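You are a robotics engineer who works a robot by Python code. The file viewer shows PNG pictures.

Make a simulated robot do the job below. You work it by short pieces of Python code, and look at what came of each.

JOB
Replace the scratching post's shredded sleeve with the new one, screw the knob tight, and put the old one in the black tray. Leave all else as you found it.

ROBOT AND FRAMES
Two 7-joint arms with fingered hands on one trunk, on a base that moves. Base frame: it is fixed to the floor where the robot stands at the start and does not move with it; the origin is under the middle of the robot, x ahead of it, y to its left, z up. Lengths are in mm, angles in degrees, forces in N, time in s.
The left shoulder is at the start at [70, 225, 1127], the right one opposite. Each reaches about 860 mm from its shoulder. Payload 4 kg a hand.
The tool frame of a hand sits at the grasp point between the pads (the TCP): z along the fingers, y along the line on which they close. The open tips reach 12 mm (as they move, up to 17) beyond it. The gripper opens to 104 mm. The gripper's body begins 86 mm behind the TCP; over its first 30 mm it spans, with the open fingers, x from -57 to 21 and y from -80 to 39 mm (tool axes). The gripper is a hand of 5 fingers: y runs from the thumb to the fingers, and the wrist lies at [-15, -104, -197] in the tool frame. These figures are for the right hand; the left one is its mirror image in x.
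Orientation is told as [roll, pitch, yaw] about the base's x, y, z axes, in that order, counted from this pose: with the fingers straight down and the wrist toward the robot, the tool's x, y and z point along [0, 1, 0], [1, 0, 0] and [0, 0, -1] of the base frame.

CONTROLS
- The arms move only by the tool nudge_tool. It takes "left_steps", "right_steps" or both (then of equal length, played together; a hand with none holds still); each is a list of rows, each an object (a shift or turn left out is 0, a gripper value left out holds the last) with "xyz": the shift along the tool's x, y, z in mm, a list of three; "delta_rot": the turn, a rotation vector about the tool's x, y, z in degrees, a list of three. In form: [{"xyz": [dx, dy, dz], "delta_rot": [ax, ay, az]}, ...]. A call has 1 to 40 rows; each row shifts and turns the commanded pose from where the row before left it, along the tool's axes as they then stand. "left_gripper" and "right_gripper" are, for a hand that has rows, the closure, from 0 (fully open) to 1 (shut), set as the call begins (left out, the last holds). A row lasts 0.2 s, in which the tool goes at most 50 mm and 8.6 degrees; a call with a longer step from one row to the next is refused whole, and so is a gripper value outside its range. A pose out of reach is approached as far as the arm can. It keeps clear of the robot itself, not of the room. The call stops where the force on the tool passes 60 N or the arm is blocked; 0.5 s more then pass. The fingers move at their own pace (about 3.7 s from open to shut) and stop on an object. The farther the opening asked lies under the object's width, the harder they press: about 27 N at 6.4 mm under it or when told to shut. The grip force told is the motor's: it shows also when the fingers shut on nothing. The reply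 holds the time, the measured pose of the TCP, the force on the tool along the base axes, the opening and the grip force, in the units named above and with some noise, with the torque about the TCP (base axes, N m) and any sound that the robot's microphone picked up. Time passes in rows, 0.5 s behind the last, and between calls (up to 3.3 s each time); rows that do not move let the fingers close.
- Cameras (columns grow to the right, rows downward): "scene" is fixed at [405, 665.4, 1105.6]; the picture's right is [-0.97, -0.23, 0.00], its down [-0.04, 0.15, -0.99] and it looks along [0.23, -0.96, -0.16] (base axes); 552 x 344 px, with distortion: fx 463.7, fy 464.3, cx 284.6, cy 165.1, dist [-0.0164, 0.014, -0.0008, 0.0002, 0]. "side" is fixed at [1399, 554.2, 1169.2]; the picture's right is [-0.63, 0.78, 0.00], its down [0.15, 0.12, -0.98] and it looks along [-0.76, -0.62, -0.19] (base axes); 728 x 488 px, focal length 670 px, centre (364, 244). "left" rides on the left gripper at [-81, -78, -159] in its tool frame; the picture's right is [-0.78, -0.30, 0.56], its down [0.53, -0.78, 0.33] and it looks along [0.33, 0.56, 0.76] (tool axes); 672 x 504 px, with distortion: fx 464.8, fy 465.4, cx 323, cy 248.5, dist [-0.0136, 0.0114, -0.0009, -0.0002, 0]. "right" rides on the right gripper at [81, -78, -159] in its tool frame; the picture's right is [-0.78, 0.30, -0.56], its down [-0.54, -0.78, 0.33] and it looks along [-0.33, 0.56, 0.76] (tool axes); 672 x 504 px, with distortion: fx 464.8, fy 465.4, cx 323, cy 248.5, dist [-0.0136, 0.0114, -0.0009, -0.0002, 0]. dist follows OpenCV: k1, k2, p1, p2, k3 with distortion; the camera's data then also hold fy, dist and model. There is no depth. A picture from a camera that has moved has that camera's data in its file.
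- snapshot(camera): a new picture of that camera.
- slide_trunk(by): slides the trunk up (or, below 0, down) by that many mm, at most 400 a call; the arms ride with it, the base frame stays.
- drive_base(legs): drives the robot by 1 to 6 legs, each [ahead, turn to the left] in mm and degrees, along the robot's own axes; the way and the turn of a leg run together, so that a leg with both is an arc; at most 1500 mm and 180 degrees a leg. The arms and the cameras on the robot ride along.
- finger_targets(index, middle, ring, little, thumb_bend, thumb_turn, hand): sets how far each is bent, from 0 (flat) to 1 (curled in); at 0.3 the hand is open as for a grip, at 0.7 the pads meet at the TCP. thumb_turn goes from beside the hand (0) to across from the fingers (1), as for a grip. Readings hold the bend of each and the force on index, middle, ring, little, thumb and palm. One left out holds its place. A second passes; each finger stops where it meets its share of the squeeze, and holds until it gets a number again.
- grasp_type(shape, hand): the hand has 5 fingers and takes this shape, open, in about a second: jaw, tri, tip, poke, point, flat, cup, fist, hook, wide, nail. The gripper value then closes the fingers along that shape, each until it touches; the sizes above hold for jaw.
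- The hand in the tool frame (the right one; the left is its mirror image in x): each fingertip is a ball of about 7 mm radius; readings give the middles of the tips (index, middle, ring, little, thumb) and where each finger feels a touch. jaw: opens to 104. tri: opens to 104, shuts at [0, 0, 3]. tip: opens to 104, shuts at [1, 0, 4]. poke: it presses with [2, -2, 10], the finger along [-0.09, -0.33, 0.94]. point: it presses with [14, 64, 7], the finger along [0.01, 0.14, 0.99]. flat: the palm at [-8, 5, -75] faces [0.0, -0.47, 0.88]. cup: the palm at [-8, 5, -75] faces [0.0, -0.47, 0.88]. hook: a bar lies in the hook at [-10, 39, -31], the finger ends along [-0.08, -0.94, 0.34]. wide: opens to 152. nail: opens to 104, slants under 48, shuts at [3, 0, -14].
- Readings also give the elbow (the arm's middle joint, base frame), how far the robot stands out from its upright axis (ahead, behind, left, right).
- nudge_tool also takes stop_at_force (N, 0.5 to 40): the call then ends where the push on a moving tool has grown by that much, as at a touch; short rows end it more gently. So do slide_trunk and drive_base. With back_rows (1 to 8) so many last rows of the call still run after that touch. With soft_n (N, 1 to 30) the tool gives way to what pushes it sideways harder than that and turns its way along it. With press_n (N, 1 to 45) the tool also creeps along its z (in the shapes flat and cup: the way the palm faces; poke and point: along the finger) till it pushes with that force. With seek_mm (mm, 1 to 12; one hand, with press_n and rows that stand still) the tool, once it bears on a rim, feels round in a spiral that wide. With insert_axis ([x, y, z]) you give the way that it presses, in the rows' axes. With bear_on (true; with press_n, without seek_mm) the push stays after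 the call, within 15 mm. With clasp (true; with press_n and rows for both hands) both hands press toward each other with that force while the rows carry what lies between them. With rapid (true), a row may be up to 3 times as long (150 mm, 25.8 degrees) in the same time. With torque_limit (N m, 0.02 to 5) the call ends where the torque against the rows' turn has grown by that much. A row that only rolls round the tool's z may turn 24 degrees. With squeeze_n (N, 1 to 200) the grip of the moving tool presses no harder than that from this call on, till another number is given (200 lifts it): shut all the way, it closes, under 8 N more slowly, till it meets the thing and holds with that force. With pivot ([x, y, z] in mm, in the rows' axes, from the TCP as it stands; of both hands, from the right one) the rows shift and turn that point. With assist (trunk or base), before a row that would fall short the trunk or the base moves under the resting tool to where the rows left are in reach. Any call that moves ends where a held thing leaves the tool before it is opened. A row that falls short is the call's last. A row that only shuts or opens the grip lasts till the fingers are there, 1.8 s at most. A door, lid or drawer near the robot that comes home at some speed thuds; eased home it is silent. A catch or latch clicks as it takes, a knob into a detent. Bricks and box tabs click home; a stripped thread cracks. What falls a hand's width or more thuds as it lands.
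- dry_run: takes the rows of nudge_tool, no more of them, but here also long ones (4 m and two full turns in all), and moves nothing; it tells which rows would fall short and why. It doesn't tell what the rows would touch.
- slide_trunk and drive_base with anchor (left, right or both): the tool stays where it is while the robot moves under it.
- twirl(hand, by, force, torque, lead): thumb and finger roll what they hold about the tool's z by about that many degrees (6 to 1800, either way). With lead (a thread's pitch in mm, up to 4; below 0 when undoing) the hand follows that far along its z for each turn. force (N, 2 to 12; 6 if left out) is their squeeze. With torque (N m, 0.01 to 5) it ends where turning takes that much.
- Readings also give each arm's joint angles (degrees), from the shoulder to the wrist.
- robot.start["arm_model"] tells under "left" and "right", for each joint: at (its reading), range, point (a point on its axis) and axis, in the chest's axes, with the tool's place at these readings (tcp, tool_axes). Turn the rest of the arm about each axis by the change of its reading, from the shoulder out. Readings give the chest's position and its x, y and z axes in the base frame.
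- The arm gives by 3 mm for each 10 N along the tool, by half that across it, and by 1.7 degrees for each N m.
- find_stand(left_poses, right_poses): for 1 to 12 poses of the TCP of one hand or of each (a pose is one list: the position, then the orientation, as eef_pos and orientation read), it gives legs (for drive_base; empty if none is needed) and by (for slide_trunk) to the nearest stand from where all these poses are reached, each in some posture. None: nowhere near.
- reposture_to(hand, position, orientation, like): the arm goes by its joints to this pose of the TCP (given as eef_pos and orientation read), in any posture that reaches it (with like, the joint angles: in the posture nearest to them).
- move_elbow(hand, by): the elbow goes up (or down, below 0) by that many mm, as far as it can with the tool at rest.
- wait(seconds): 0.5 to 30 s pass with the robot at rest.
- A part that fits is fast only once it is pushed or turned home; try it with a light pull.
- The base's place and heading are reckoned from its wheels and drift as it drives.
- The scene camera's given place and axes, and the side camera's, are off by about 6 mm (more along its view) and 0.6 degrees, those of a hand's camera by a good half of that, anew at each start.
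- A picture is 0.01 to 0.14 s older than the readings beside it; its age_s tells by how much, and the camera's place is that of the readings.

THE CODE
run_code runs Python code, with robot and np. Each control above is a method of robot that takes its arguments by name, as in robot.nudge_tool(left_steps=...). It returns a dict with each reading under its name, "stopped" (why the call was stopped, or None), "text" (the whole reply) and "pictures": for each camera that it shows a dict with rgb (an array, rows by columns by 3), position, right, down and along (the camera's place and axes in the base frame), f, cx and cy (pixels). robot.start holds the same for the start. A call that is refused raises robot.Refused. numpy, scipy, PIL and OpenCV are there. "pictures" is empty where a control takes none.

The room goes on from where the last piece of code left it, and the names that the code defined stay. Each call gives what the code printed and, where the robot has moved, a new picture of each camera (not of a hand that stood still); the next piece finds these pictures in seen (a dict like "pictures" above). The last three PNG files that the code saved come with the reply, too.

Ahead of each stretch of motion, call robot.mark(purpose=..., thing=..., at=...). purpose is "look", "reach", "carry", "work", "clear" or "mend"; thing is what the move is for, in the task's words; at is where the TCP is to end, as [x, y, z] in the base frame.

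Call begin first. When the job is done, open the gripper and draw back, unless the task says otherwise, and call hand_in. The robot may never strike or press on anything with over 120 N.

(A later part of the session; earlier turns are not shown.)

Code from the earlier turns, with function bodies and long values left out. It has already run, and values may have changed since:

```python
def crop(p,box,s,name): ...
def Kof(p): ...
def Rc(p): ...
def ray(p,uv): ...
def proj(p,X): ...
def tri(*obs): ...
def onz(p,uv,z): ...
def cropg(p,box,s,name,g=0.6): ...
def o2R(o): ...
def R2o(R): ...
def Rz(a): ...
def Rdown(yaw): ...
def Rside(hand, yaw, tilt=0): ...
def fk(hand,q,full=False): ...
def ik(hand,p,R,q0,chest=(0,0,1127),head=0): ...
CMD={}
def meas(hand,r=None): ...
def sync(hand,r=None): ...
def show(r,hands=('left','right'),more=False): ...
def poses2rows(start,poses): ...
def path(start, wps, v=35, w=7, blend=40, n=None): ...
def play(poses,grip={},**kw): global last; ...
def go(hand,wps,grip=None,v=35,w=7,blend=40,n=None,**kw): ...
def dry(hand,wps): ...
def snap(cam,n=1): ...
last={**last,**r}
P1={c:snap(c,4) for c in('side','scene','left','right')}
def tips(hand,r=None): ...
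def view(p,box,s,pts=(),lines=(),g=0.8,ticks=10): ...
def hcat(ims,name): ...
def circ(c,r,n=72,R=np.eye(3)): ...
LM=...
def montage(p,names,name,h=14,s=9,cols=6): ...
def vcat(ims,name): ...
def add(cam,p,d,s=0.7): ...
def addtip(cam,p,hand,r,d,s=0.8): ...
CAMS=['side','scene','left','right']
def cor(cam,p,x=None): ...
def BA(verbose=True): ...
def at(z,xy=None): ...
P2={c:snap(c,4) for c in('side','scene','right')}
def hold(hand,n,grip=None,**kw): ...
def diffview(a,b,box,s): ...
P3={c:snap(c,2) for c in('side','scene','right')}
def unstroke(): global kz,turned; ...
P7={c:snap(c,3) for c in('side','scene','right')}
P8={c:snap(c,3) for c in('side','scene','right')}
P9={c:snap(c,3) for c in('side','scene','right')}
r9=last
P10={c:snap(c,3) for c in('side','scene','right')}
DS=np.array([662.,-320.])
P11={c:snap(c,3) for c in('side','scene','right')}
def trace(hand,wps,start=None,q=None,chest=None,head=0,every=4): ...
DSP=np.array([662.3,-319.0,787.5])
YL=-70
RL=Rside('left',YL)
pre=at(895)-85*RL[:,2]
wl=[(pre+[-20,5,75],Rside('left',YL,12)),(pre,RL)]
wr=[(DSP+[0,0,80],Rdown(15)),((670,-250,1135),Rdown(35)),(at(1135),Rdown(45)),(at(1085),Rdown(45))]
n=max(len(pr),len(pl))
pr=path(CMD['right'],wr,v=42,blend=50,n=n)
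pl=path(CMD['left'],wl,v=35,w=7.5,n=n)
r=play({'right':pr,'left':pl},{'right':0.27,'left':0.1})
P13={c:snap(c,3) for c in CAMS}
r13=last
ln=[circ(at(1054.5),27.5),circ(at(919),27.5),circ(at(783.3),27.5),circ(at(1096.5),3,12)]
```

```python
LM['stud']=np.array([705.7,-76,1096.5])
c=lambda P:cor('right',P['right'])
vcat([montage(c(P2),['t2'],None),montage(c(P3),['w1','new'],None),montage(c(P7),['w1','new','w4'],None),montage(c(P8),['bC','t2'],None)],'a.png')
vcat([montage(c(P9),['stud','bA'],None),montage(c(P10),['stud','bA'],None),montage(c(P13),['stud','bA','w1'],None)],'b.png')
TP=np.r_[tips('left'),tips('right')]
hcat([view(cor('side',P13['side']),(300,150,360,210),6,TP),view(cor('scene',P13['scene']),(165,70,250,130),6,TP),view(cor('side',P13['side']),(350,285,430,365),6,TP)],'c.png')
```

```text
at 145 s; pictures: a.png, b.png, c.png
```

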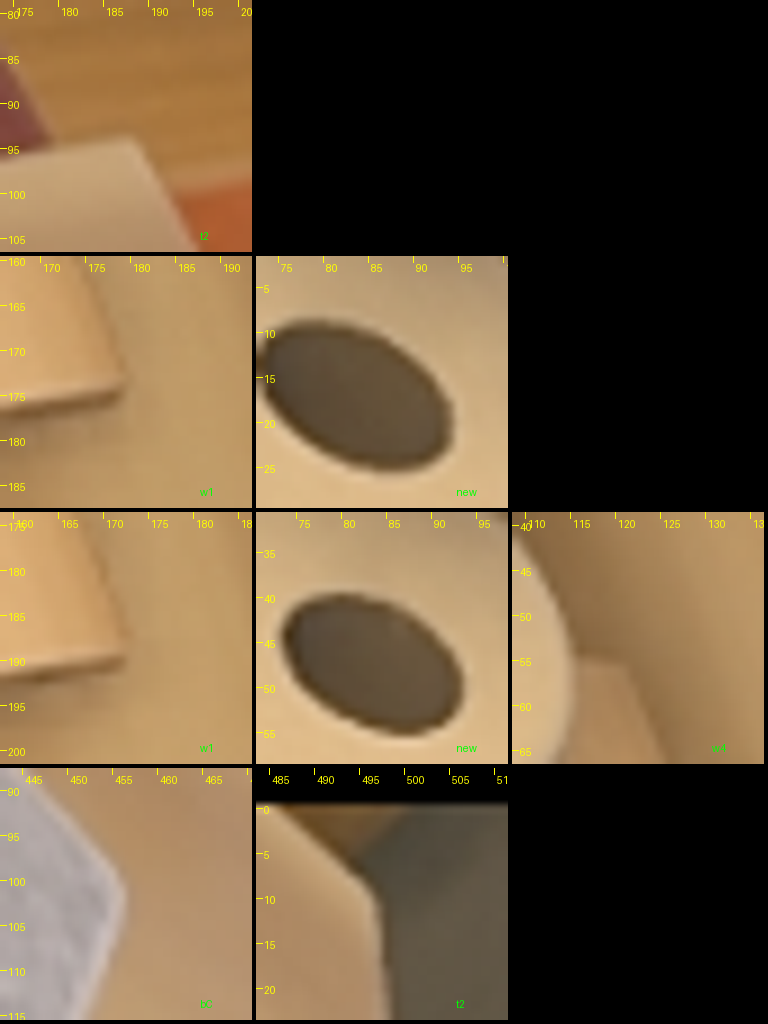

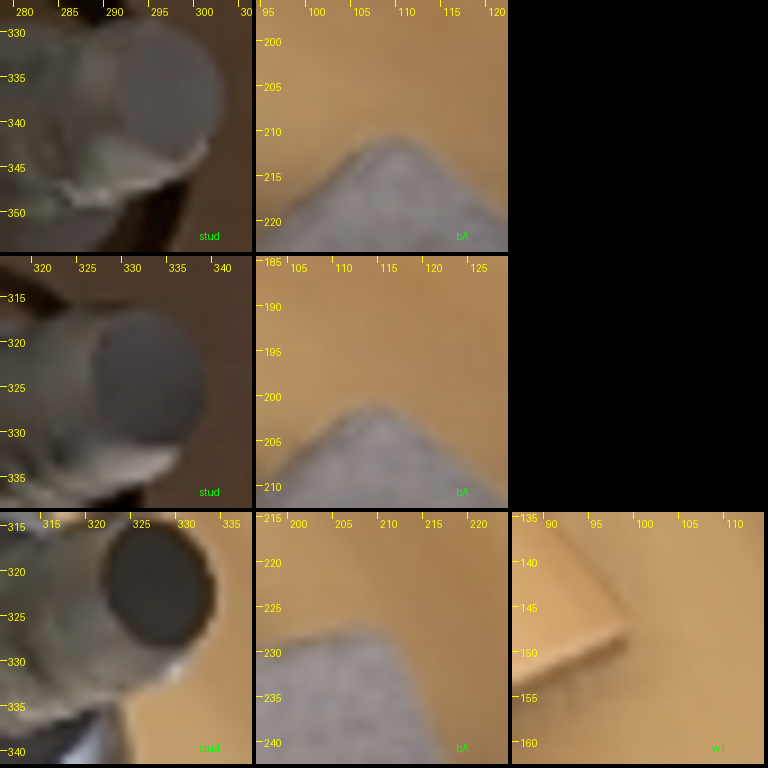

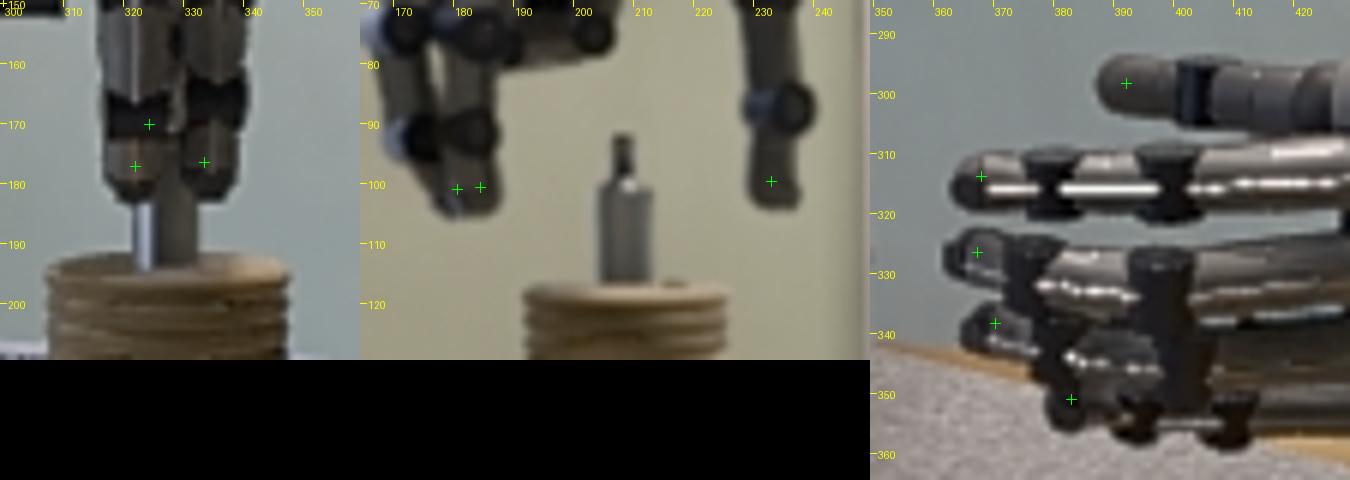

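```python
add('side',P11['side'],{'stud':(327.0,163.6)});add('scene',P11['scene'],{'stud':(208.3,91.8)})
add('right',P2['right'],{'t2':(188.3,93.6)},1.3)
add('right',P3['right'],{'w1':(179.2,173.5),'new':(83.6,17)},1.3)
add('right',P7['right'],{'w1':(172.3,189),'new':(83.5,47.3),'w4':(121.2,55)},1.3)
add('right',P8['right'],{'bC':(456.7,100.5),'t2':(497,9)},1.3)
add('right',P9['right'],{'stud':(297.3,336.5),'bA':(109.7,210.2)},1.5)
add('right',P10['right'],{'stud':(333,324),'bA':(115,200.5)},1.5)
add('right',P13['right'],{'stud':(328.2,321.7),'bA':(211.3,227.7),'w1':(99.3,147.3)},1.5)
addtip('side',P13['side'],'right',r13,{0:(334.3,177.7),1:(321.5,178)},1.2)
addtip('scene',P13['scene'],'right',r13,{4:(233.3,100.3)},1.2)
addtip('side',P13['side'],'left',r13,{4:(392,298.5),0:(367.7,315),1:(366.7,327.3),2:(369.3,339)},1.2)
addtip('side',P9['side'],'right',r9,{0:(319,160),1:(306.7,159.3),4:(339,155)},1.2)
addtip('scene',P9['scene'],'right',r9,{4:(232,86.7)},1.2)
BA()
ln=[circ(at(1054.5),27.5),circ(at(919),27.5),circ(at(783.3),27.5),circ(at(1096.5),3,12)]
hcat([view(cor('right',P13['right']),(150,220,400,470),3,tips('right'),ln,ticks=20),view(cor('left',P13['left']),(200,50,672,504),1.6,tips('left'),ln,ticks=50)],'a.png')
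```

```text
side [-1.23, -0.81, 3.37, 0.15, 0.13, 0.51]
scene [3.66, 2.74, 13.41, 0.04, -0.3, 0.21]
left [3.91, -0.55, -2.08, 0.28, 0.08, 0.26]
right [0.28, 3.46, 2.18, -0.14, -0.25, -0.32]
bA [833.5  70.7 783.2] [1.  0.9 0.9]
bB [556.9  52.  783.4] [1.  1.  0.9]
bC [ 852.9 -204.6  783.8] [1.2 1.2 0.9]
bD [ 577.7 -225.3  783.4] [1.1 1.  0.9]
ktop [ 705.2  -76.  1124.6] [1.2 1.4 0.9]
new [616.5 234.4 903.1] [1.  0.9 0.8]
ring [ 705.3  -75.8 1085. ] [1.2 1.4 0.9]
stud [ 705.9  -76.2 1097.2] [0.9 1.  0.9]
t1 [ 611.9 -419.   759.9] [1.3 1.3 1.1]
t2 [1104.5 -208.7  760. ] [1.3 1.7 1.1]
w1 [746.3 184.4 767.6] [1.1 0.9 0.9]
w2 [567.3 103.3 767.5] [1.  0.9 1. ]
w3 [485.6 283.7 767.7] [1.4 1.1 1. ]
w4 [666.4 366.1 767.8] [1.4 1.  1. ]
rms 0.5318141760272701
  res side bB [ 1.3 -0. ]
  res right stud [ 0.2 -2.9]
at 145 s; pictures: a.png
```

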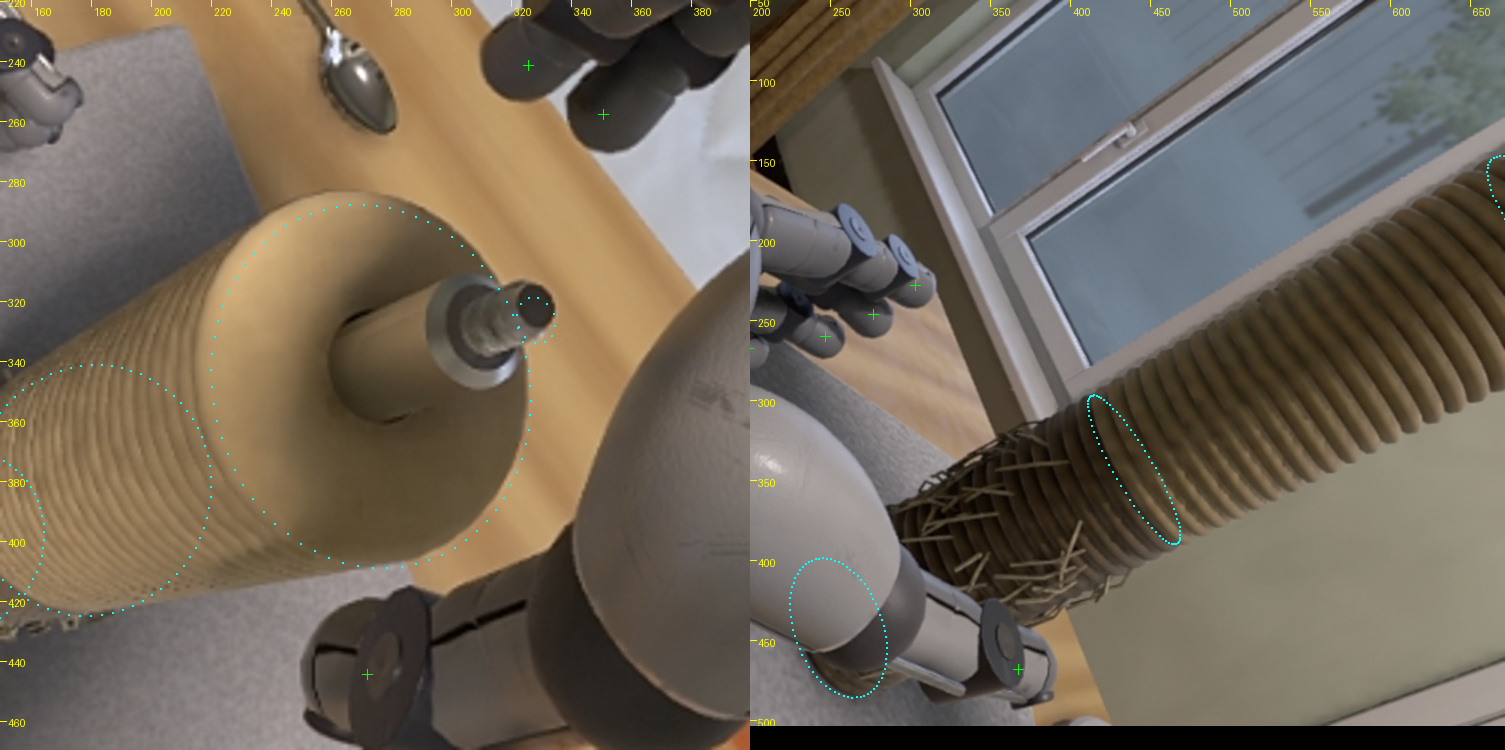

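```python
AX=np.array([706.4,-76.8])
r=go('right',[(at(1039),Rdown(45))],v=14);show(r,['right'])
r=hold('right',1,1.0,squeeze_n=20);show(r,['right'],True);print(r.get('right_touch'))
P14={c:snap(c,3) for c in CAMS};r14=last
hcat([view(P14['side'],(280,120,380,240),5),view(P14['scene'],(160,40,260,160),5),view(P14['right'],(220,220,420,440),2.5,ticks=20)],'a.png')
```

```text
t 146.0 stopped: None chest [0.2, 0.9, 1238.9] {}
right [707.4, -76.5, 1040.4] [0.2, 0.1, 45.0] F [0.1, -0.3, -0.9] T [0.0, -0.03, -0.01] w 77.1 g 0.0 ff [0.0, 0.1, 0.1, 0.0, 0.0, 0.0]
t 148.1 stopped: None chest [0.2, 0.9, 1238.9] {}
right [707.4, -76.6, 1040.3] [0.2, 0.1, 45.0] F [0.8, 0.4, 0.2] T [0.01, 0.02, 0.0] w 47.8 g 19.7 ff [9.7, 8.3, 0.0, 0.0, 18.3, 0.0]
   tips [[9.6, 30.8, 3.3], [-9.3, 30.2, 4.0], [-25.0, -6.7, -59.5], [-36.2, -7.7, -64.7], [0.1, -33.3, 3.4]] q [81.4, 20.9, -72.3, 58.7, 82.2, -61.8, -10.7] elbow [383.8, -323.2, 1198.5]
[[9.4, 26.7, 3.7], [-6.7, 25.8, 4.3], None, None, [0.3, -28.5, 2.9]]
at 148 s; pictures: scene, right, side, a.png
```

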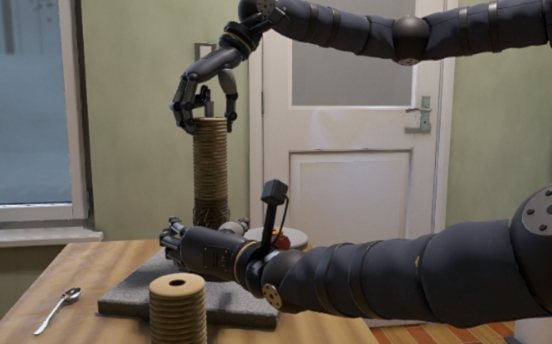

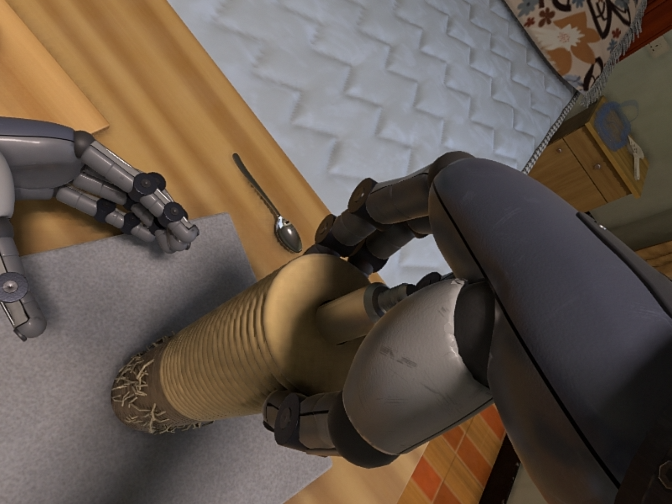

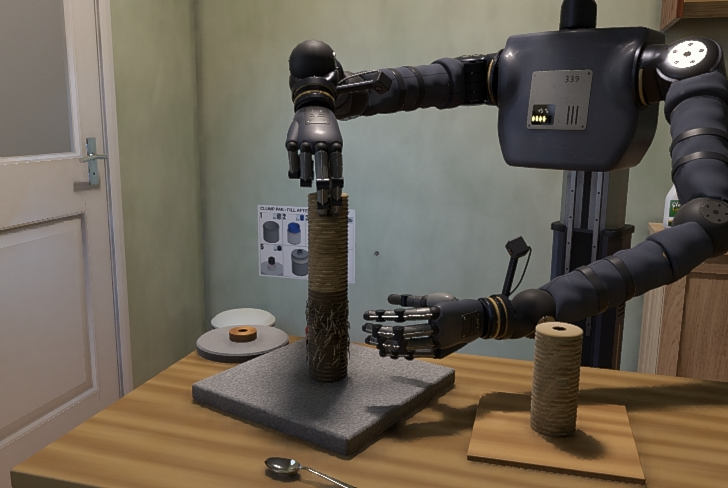

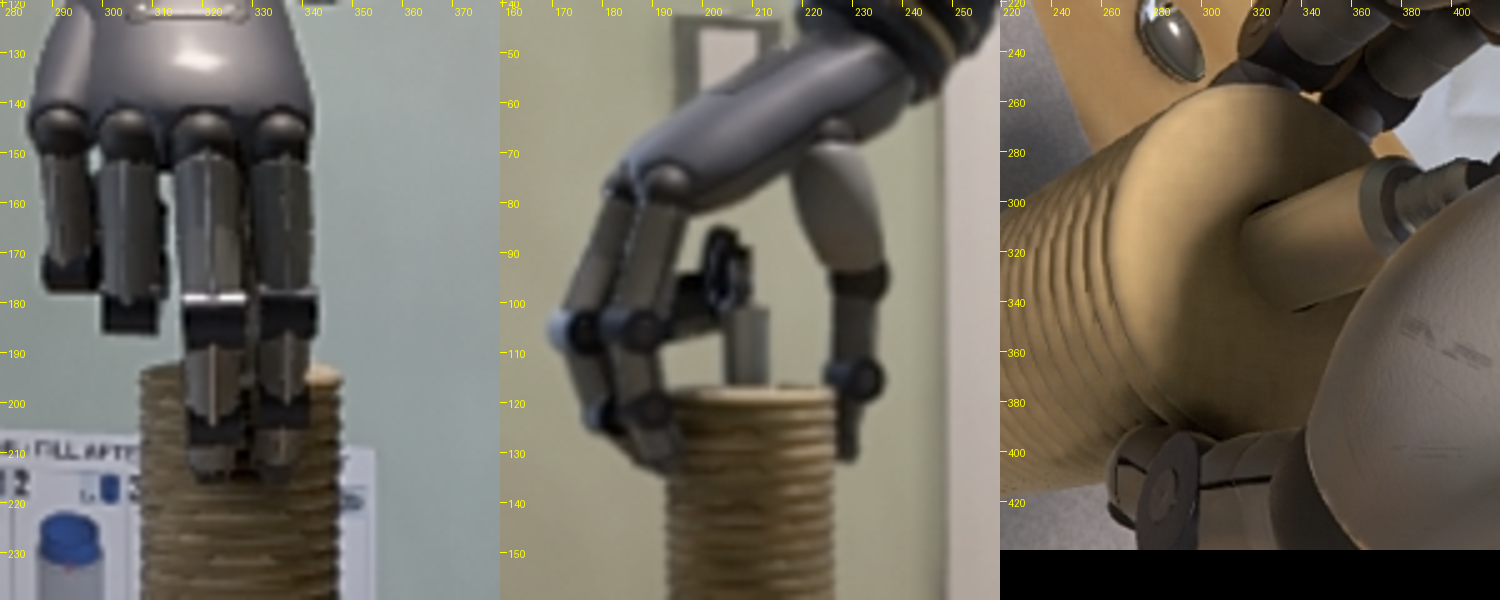

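```python
robot.mark(purpose='carry',thing='upper sleeve',at=[540,-290,1200])
r=go('right',[(at(1231),Rdown(45))],v=12,stop_at_force=9);show(r,['right'],True)
P15={c:snap(c,3) for c in CAMS};r15=last
hcat([view(P15['side'],(280,30,380,200),5),view(P15['scene'],(160,0,260,130),5),diffview(P1['side'],P15['side'],(180,120,480,470),2)],'a.png')
```

```text
t 156.4 stopped: None chest [1.0, -0.3, 1239.7] {}
right [707.1, -77.5, 1232.6] [0.3, 0.1, 45.0] F [-0.5, -0.6, -0.8] T [0.04, -0.01, -0.01] w 45.0 g 19.9 ff [10.9, 9.8, 0.1, 0.0, 20.0, 0.0]
   tips [[9.6, 30.8, 3.3], [-7.9, 31.1, 4.5], [-25.0, -5.0, -65.5], [-37.1, -7.0, -70.9], [0.1, -33.3, 3.4]] q [99.9, 13.8, -66.6, 44.1, 87.4, -79.0, -14.2] elbow [389.9, -285.7, 1303.3]
at 156 s; pictures: scene, right, side, a.png
```

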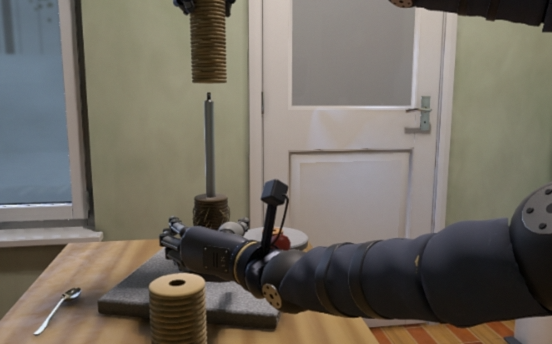

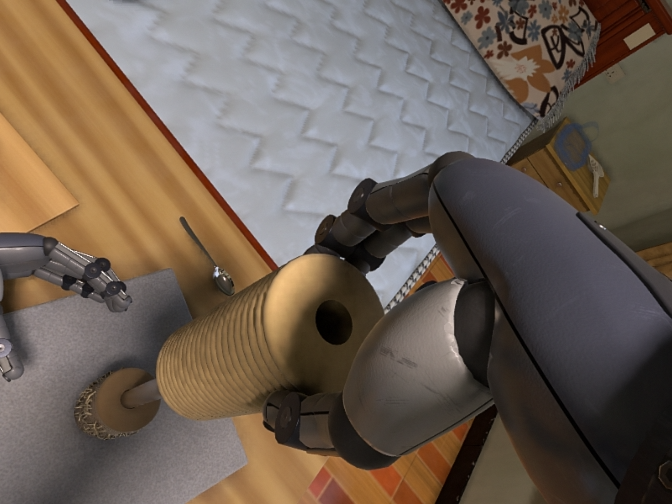

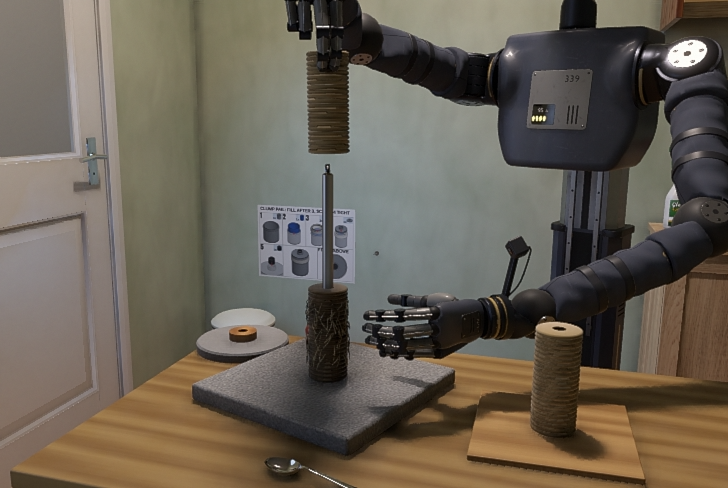

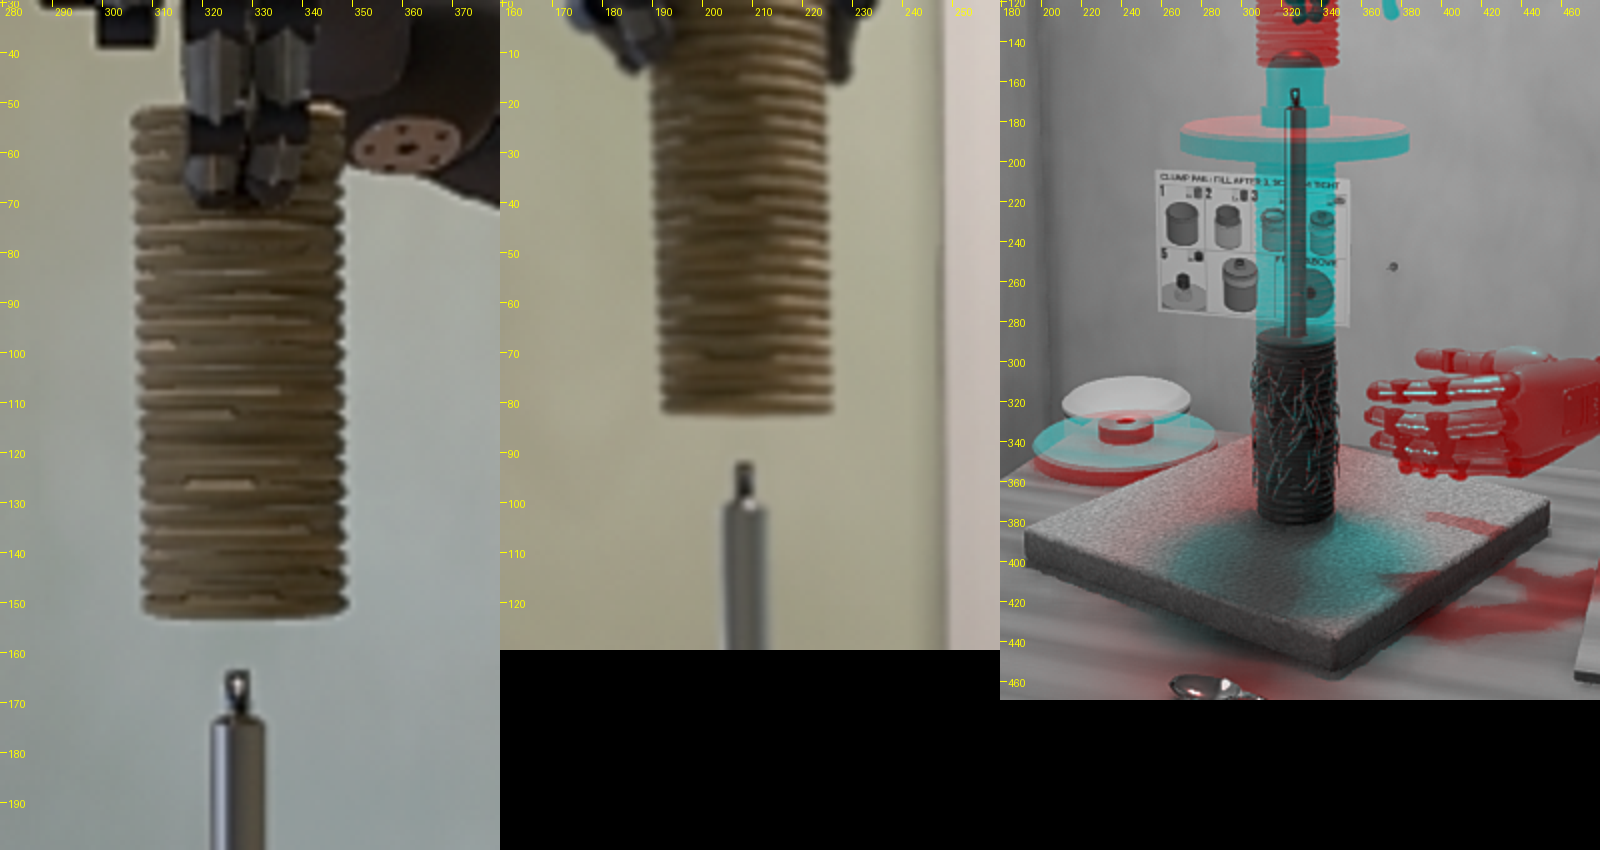

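```python
def vcam(hand,p,R):
    s=1 if hand=='right' else -1
    q=dict(P15[hand]);q['position']=np.array(p)+R@np.array([81*s,-78,-159.])
    q['right']=R@np.array([-.776,.296*s,-.557*s]);q['down']=R@np.array([-.535*s,-.777,.332]);q['along']=R@np.array([-.335*s,.555,.761]);return q
PARK=(np.array([540,-280,1215.]),Rdown(98))
print(proj(vcam('right',*PARK),[(467,572,760),(617,235,903),(300,700,760),(287,380,760)]))
d=dry('right',[((670,-130,1231),Rdown(55)),PARK])
```

```text
[[337.7  43.8]
 [376.  144. ]
 [306.6 -35.1]
 [229.2  16.1]]
every row is in reach
right fingertips at the last pose, as now bent (base frame): [[528.0, -252.0, 1212.0], [544.0, -249.0, 1212.0], [566.0, -282.0, 1281.0], [578.0, -282.0, 1287.0], [546.0, -315.0, 1213.0]]
at 156 s; pictures: scene, side
```

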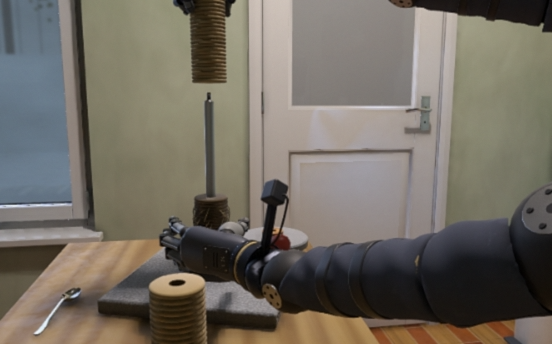

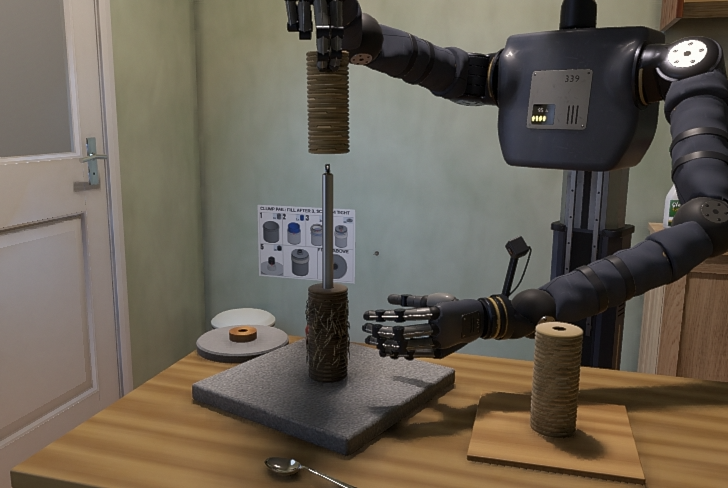

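```python
PARK=(np.array([535,-255,1231.]),Rdown(92))
pr=path(CMD['right'],[PARK],v=30,w=6)
GL=at(897)-2.0*RL[:,2]+0.5*RL[:,1]
CMD['left']=(CMD['left'][0]+[-.5,0,1],CMD['left'][1])
pl=path(CMD['left'],[(GL,RL)],n=len(pr))
robot.mark(purpose='reach',thing='shredded sleeve',at=GL.tolist())
r=play({'right':pr,'left':pl});show(r,more=True)
P16={c:snap(c,3) for c in CAMS};r16=last
hcat([view(P16['right'],(100,0,560,300),3,ticks=20)],'a.png')
```

```text
t 159.1 stopped: None chest [0.1, 0.1, 1239.4] {}
left [705.8, -76.0, 896.4] [-89.8, 0.0, 19.9] F [0.2, 0.9, 0.0] T [0.02, 0.01, -0.04] w 91.7 g 0.1 ff [0.0, 0.1, 0.0, 0.0, 0.0, 0.0]
   tips [[-6.5, 53.7, 3.9], [10.8, 54.7, 4.4], [26.7, 54.7, -0.1], [42.7, 53.7, -17.7], [0.6, -54.3, 2.8]] q [44.5, 5.1, -67.1, 43.5, 58.4, 22.0, 78.4] elbow [305.4, 234.5, 1008.0]
right [538.0, -256.6, 1231.5] [0.2, -0.1, 92.2] F [1.0, -0.3, -1.4] T [-0.01, -0.04, 0.03] w 45.0 g 20.4 ff [10.7, 8.3, 0.1, 0.0, 19.0, 0.0]
   tips [[9.6, 30.8, 3.3], [-7.9, 30.4, 3.5], [-25.0, -5.0, -65.5], [-37.1, -7.0, -70.9], [2.0, -34.1, 2.4]] q [91.3, 45.3, -54.7, 72.7, 114.3, -105.7, -52.2] elbow [315.3, -448.1, 1258.4]
at 159 s; pictures: scene, right, left, side, a.png
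```

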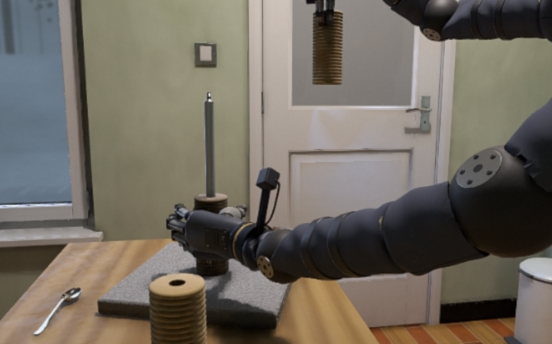

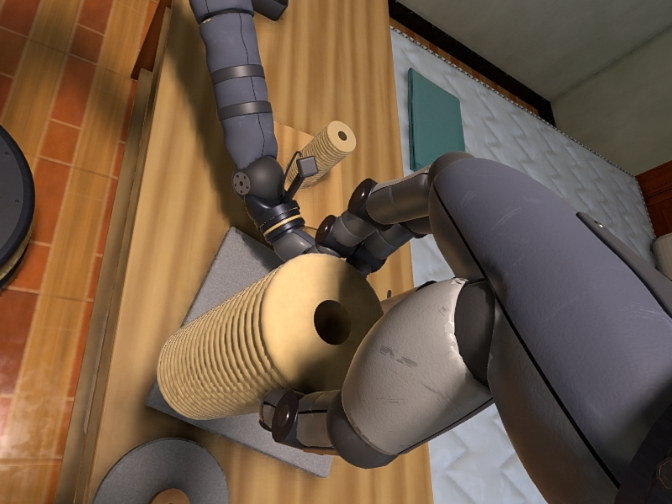

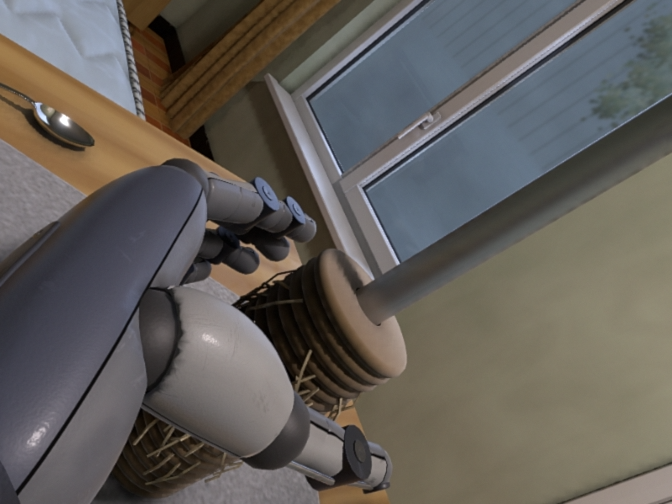

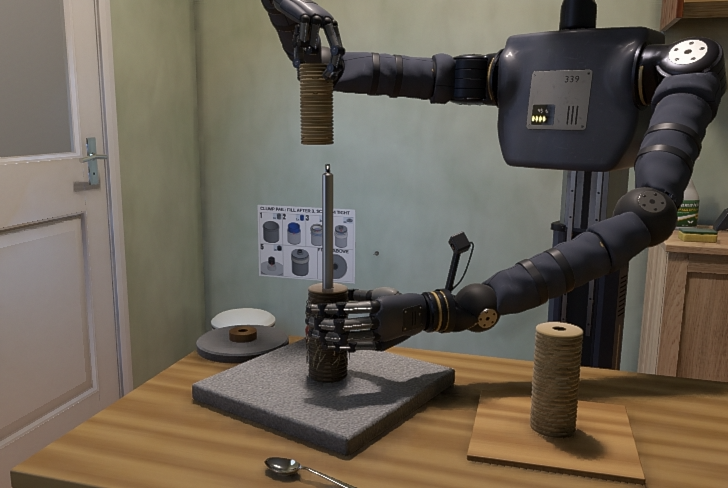

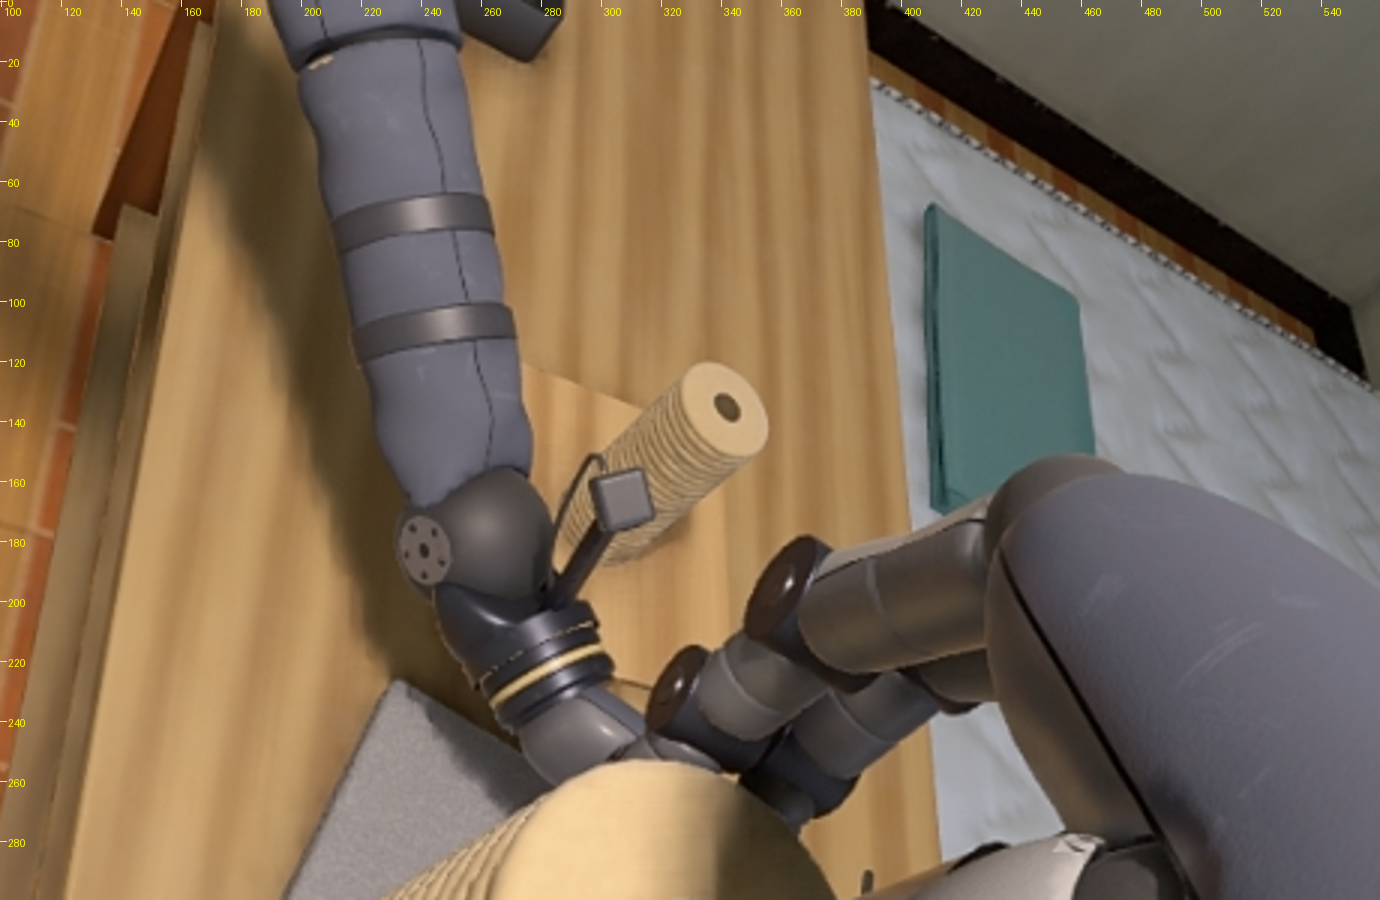

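```python
q=cor('right',P16['right'])
for uv in [(276,20),(254,9),(288,3)]:print(onz(q,uv,760),onz(q,uv,790))
r=hold('left',2,1.0,squeeze_n=20);show(r,['left'],True);print(r.get('left_touch'),r.get('left_mean force'))
P17={c:snap(c,3) for c in CAMS};r17=last
hcat([view(P17['side'],(290,260,410,390),5),view(P17['left'],(200,180,440,460),2.5,ticks=20)],'a.png')
```

```text
[421.9 548.7 760. ] [423.9 506.5 790. ]
[375.9 527.1 760. ] [380.1 485.8 790. ]
[419.4 623.7 760. ] [421.5 577.8 790. ]
t 161.6 stopped: None chest [0.2, -0.0, 1239.4] {}
left [705.7, -75.9, 896.2] [-89.8, -0.1, 19.9] F [0.2, 0.4, 0.7] T [0.04, -0.05, -0.01] w 48.0 g 20.2 ff [10.5, 5.4, 3.3, 0.7, 19.4, 0.0]
   tips [[-5.0, 30.9, 4.1], [11.0, 31.8, 4.0], [28.0, 32.0, -0.4], [43.1, 28.9, -12.4], [-1.2, -34.3, 3.0]] q [44.5, 5.1, -67.2, 43.5, 58.3, 22.1, 78.4] elbow [305.4, 234.5, 1008.0]
[[-5.7, 27.4, 4.2], [10.9, 26.8, 4.1], [27.7, 28.0, -0.3], [43.1, 23.9, -10.0], [-1.2, -29.0, 3.7]] [0.13, 0.05, 0.03]
at 162 s; pictures: scene, left, side, a.png
```

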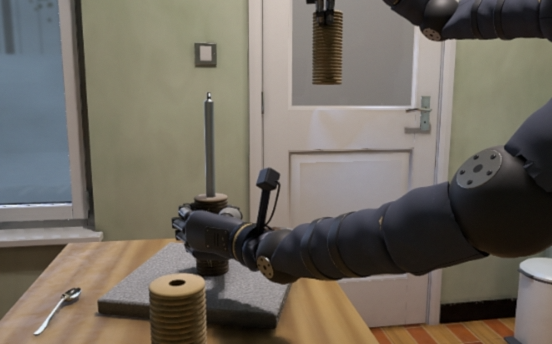

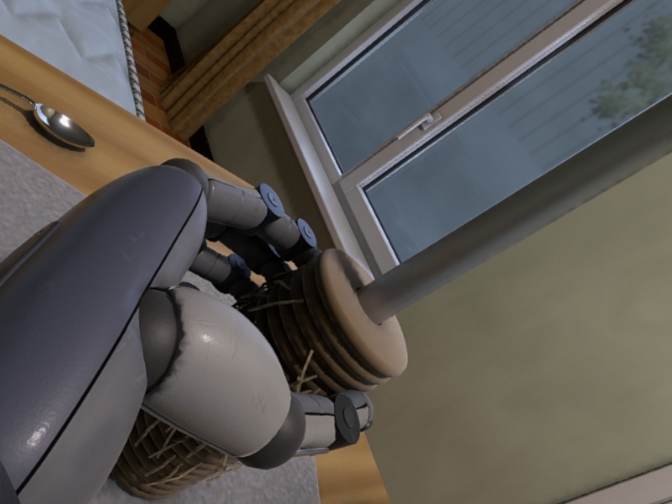

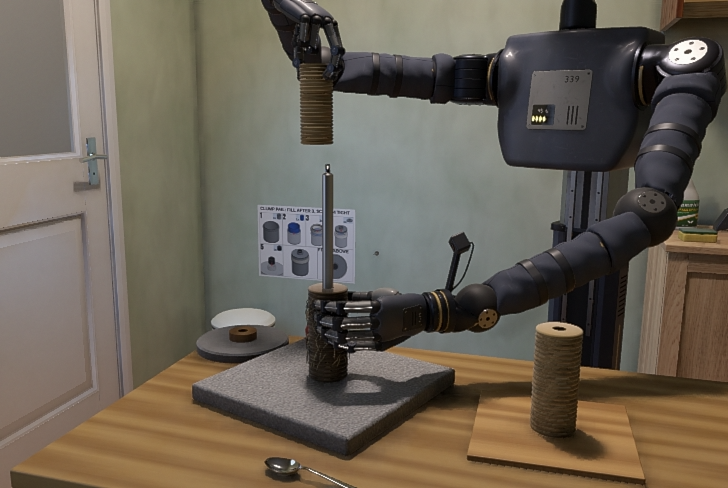

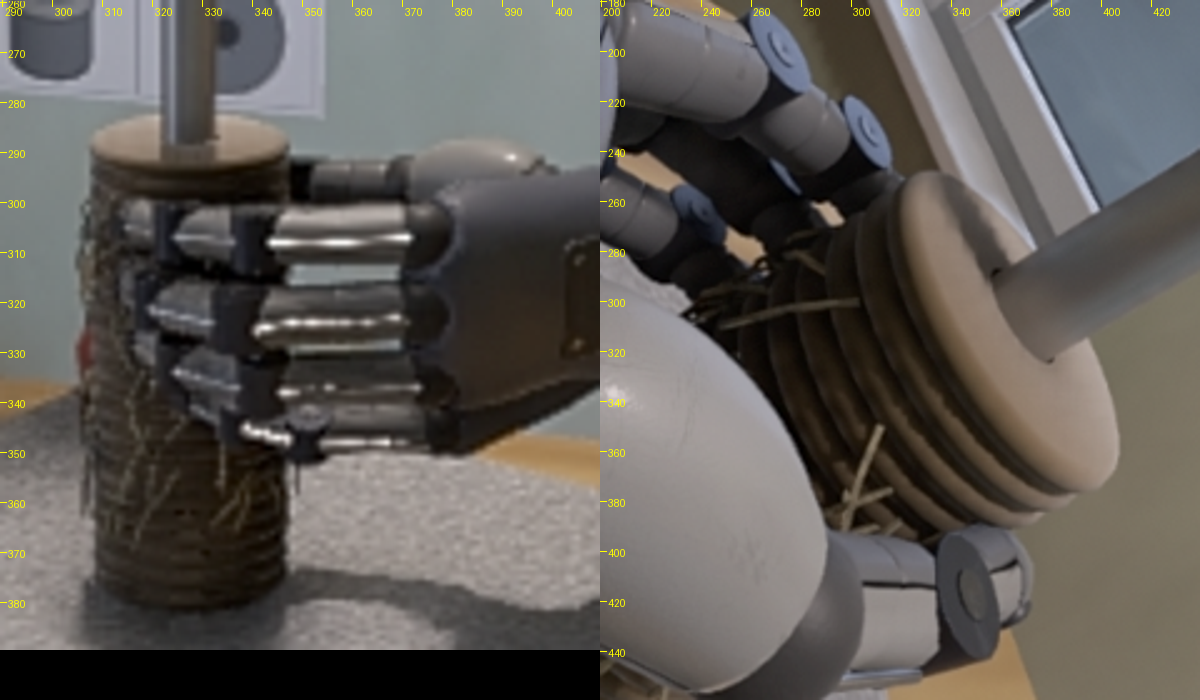

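```python
robot.mark(purpose='carry',thing='shredded sleeve',at=[float(GL[0]),float(GL[1]),1225])
d=dry('left',[(GL+[0,0,328],RL)])
r=go('left',[(GL+[0,0,328],RL)],v=14,stop_at_force=9);show(r,['left'],True)
P18={c:snap(c,3) for c in CAMS};r18=last
hcat([view(P18['side'],(280,30,380,200),5),view(P18['scene'],(160,0,260,130),5),diffview(P1['side'],P18['side'],(180,120,480,470),2)],'a.png')
hcat([view(P18['right'],(100,0,460,200),3,ticks=20)],'b.png')
```

```text
every row is in reach
left fingertips at the last pose, as now bent (base frame): [[736.0, -68.0, 1231.0], [737.0, -68.0, 1214.0], [735.0, -64.0, 1197.0], [728.0, -54.0, 1182.0], [674.0, -90.0, 1226.0]]
t 176.0 stopped: None chest [0.4, -0.0, 1239.2] {}
left [705.6, -75.6, 1225.3] [-90.2, 0.0, 20.0] F [-0.4, -0.3, -0.9] T [0.0, -0.01, 0.0] w 47.0 g 19.7 ff [10.9, 5.3, 2.8, 1.2, 19.9, 0.1]
   tips [[-5.7, 32.7, 3.9], [11.0, 31.8, 4.0], [27.0, 32.3, -0.5], [42.3, 27.5, -12.5], [-1.3, -33.1, 2.2]] q [50.9, 4.8, -33.5, 86.7, 20.2, -36.2, 102.5] elbow [334.4, 240.3, 1042.9]
at 176 s; pictures: scene, left, side, a.png, b.png
```

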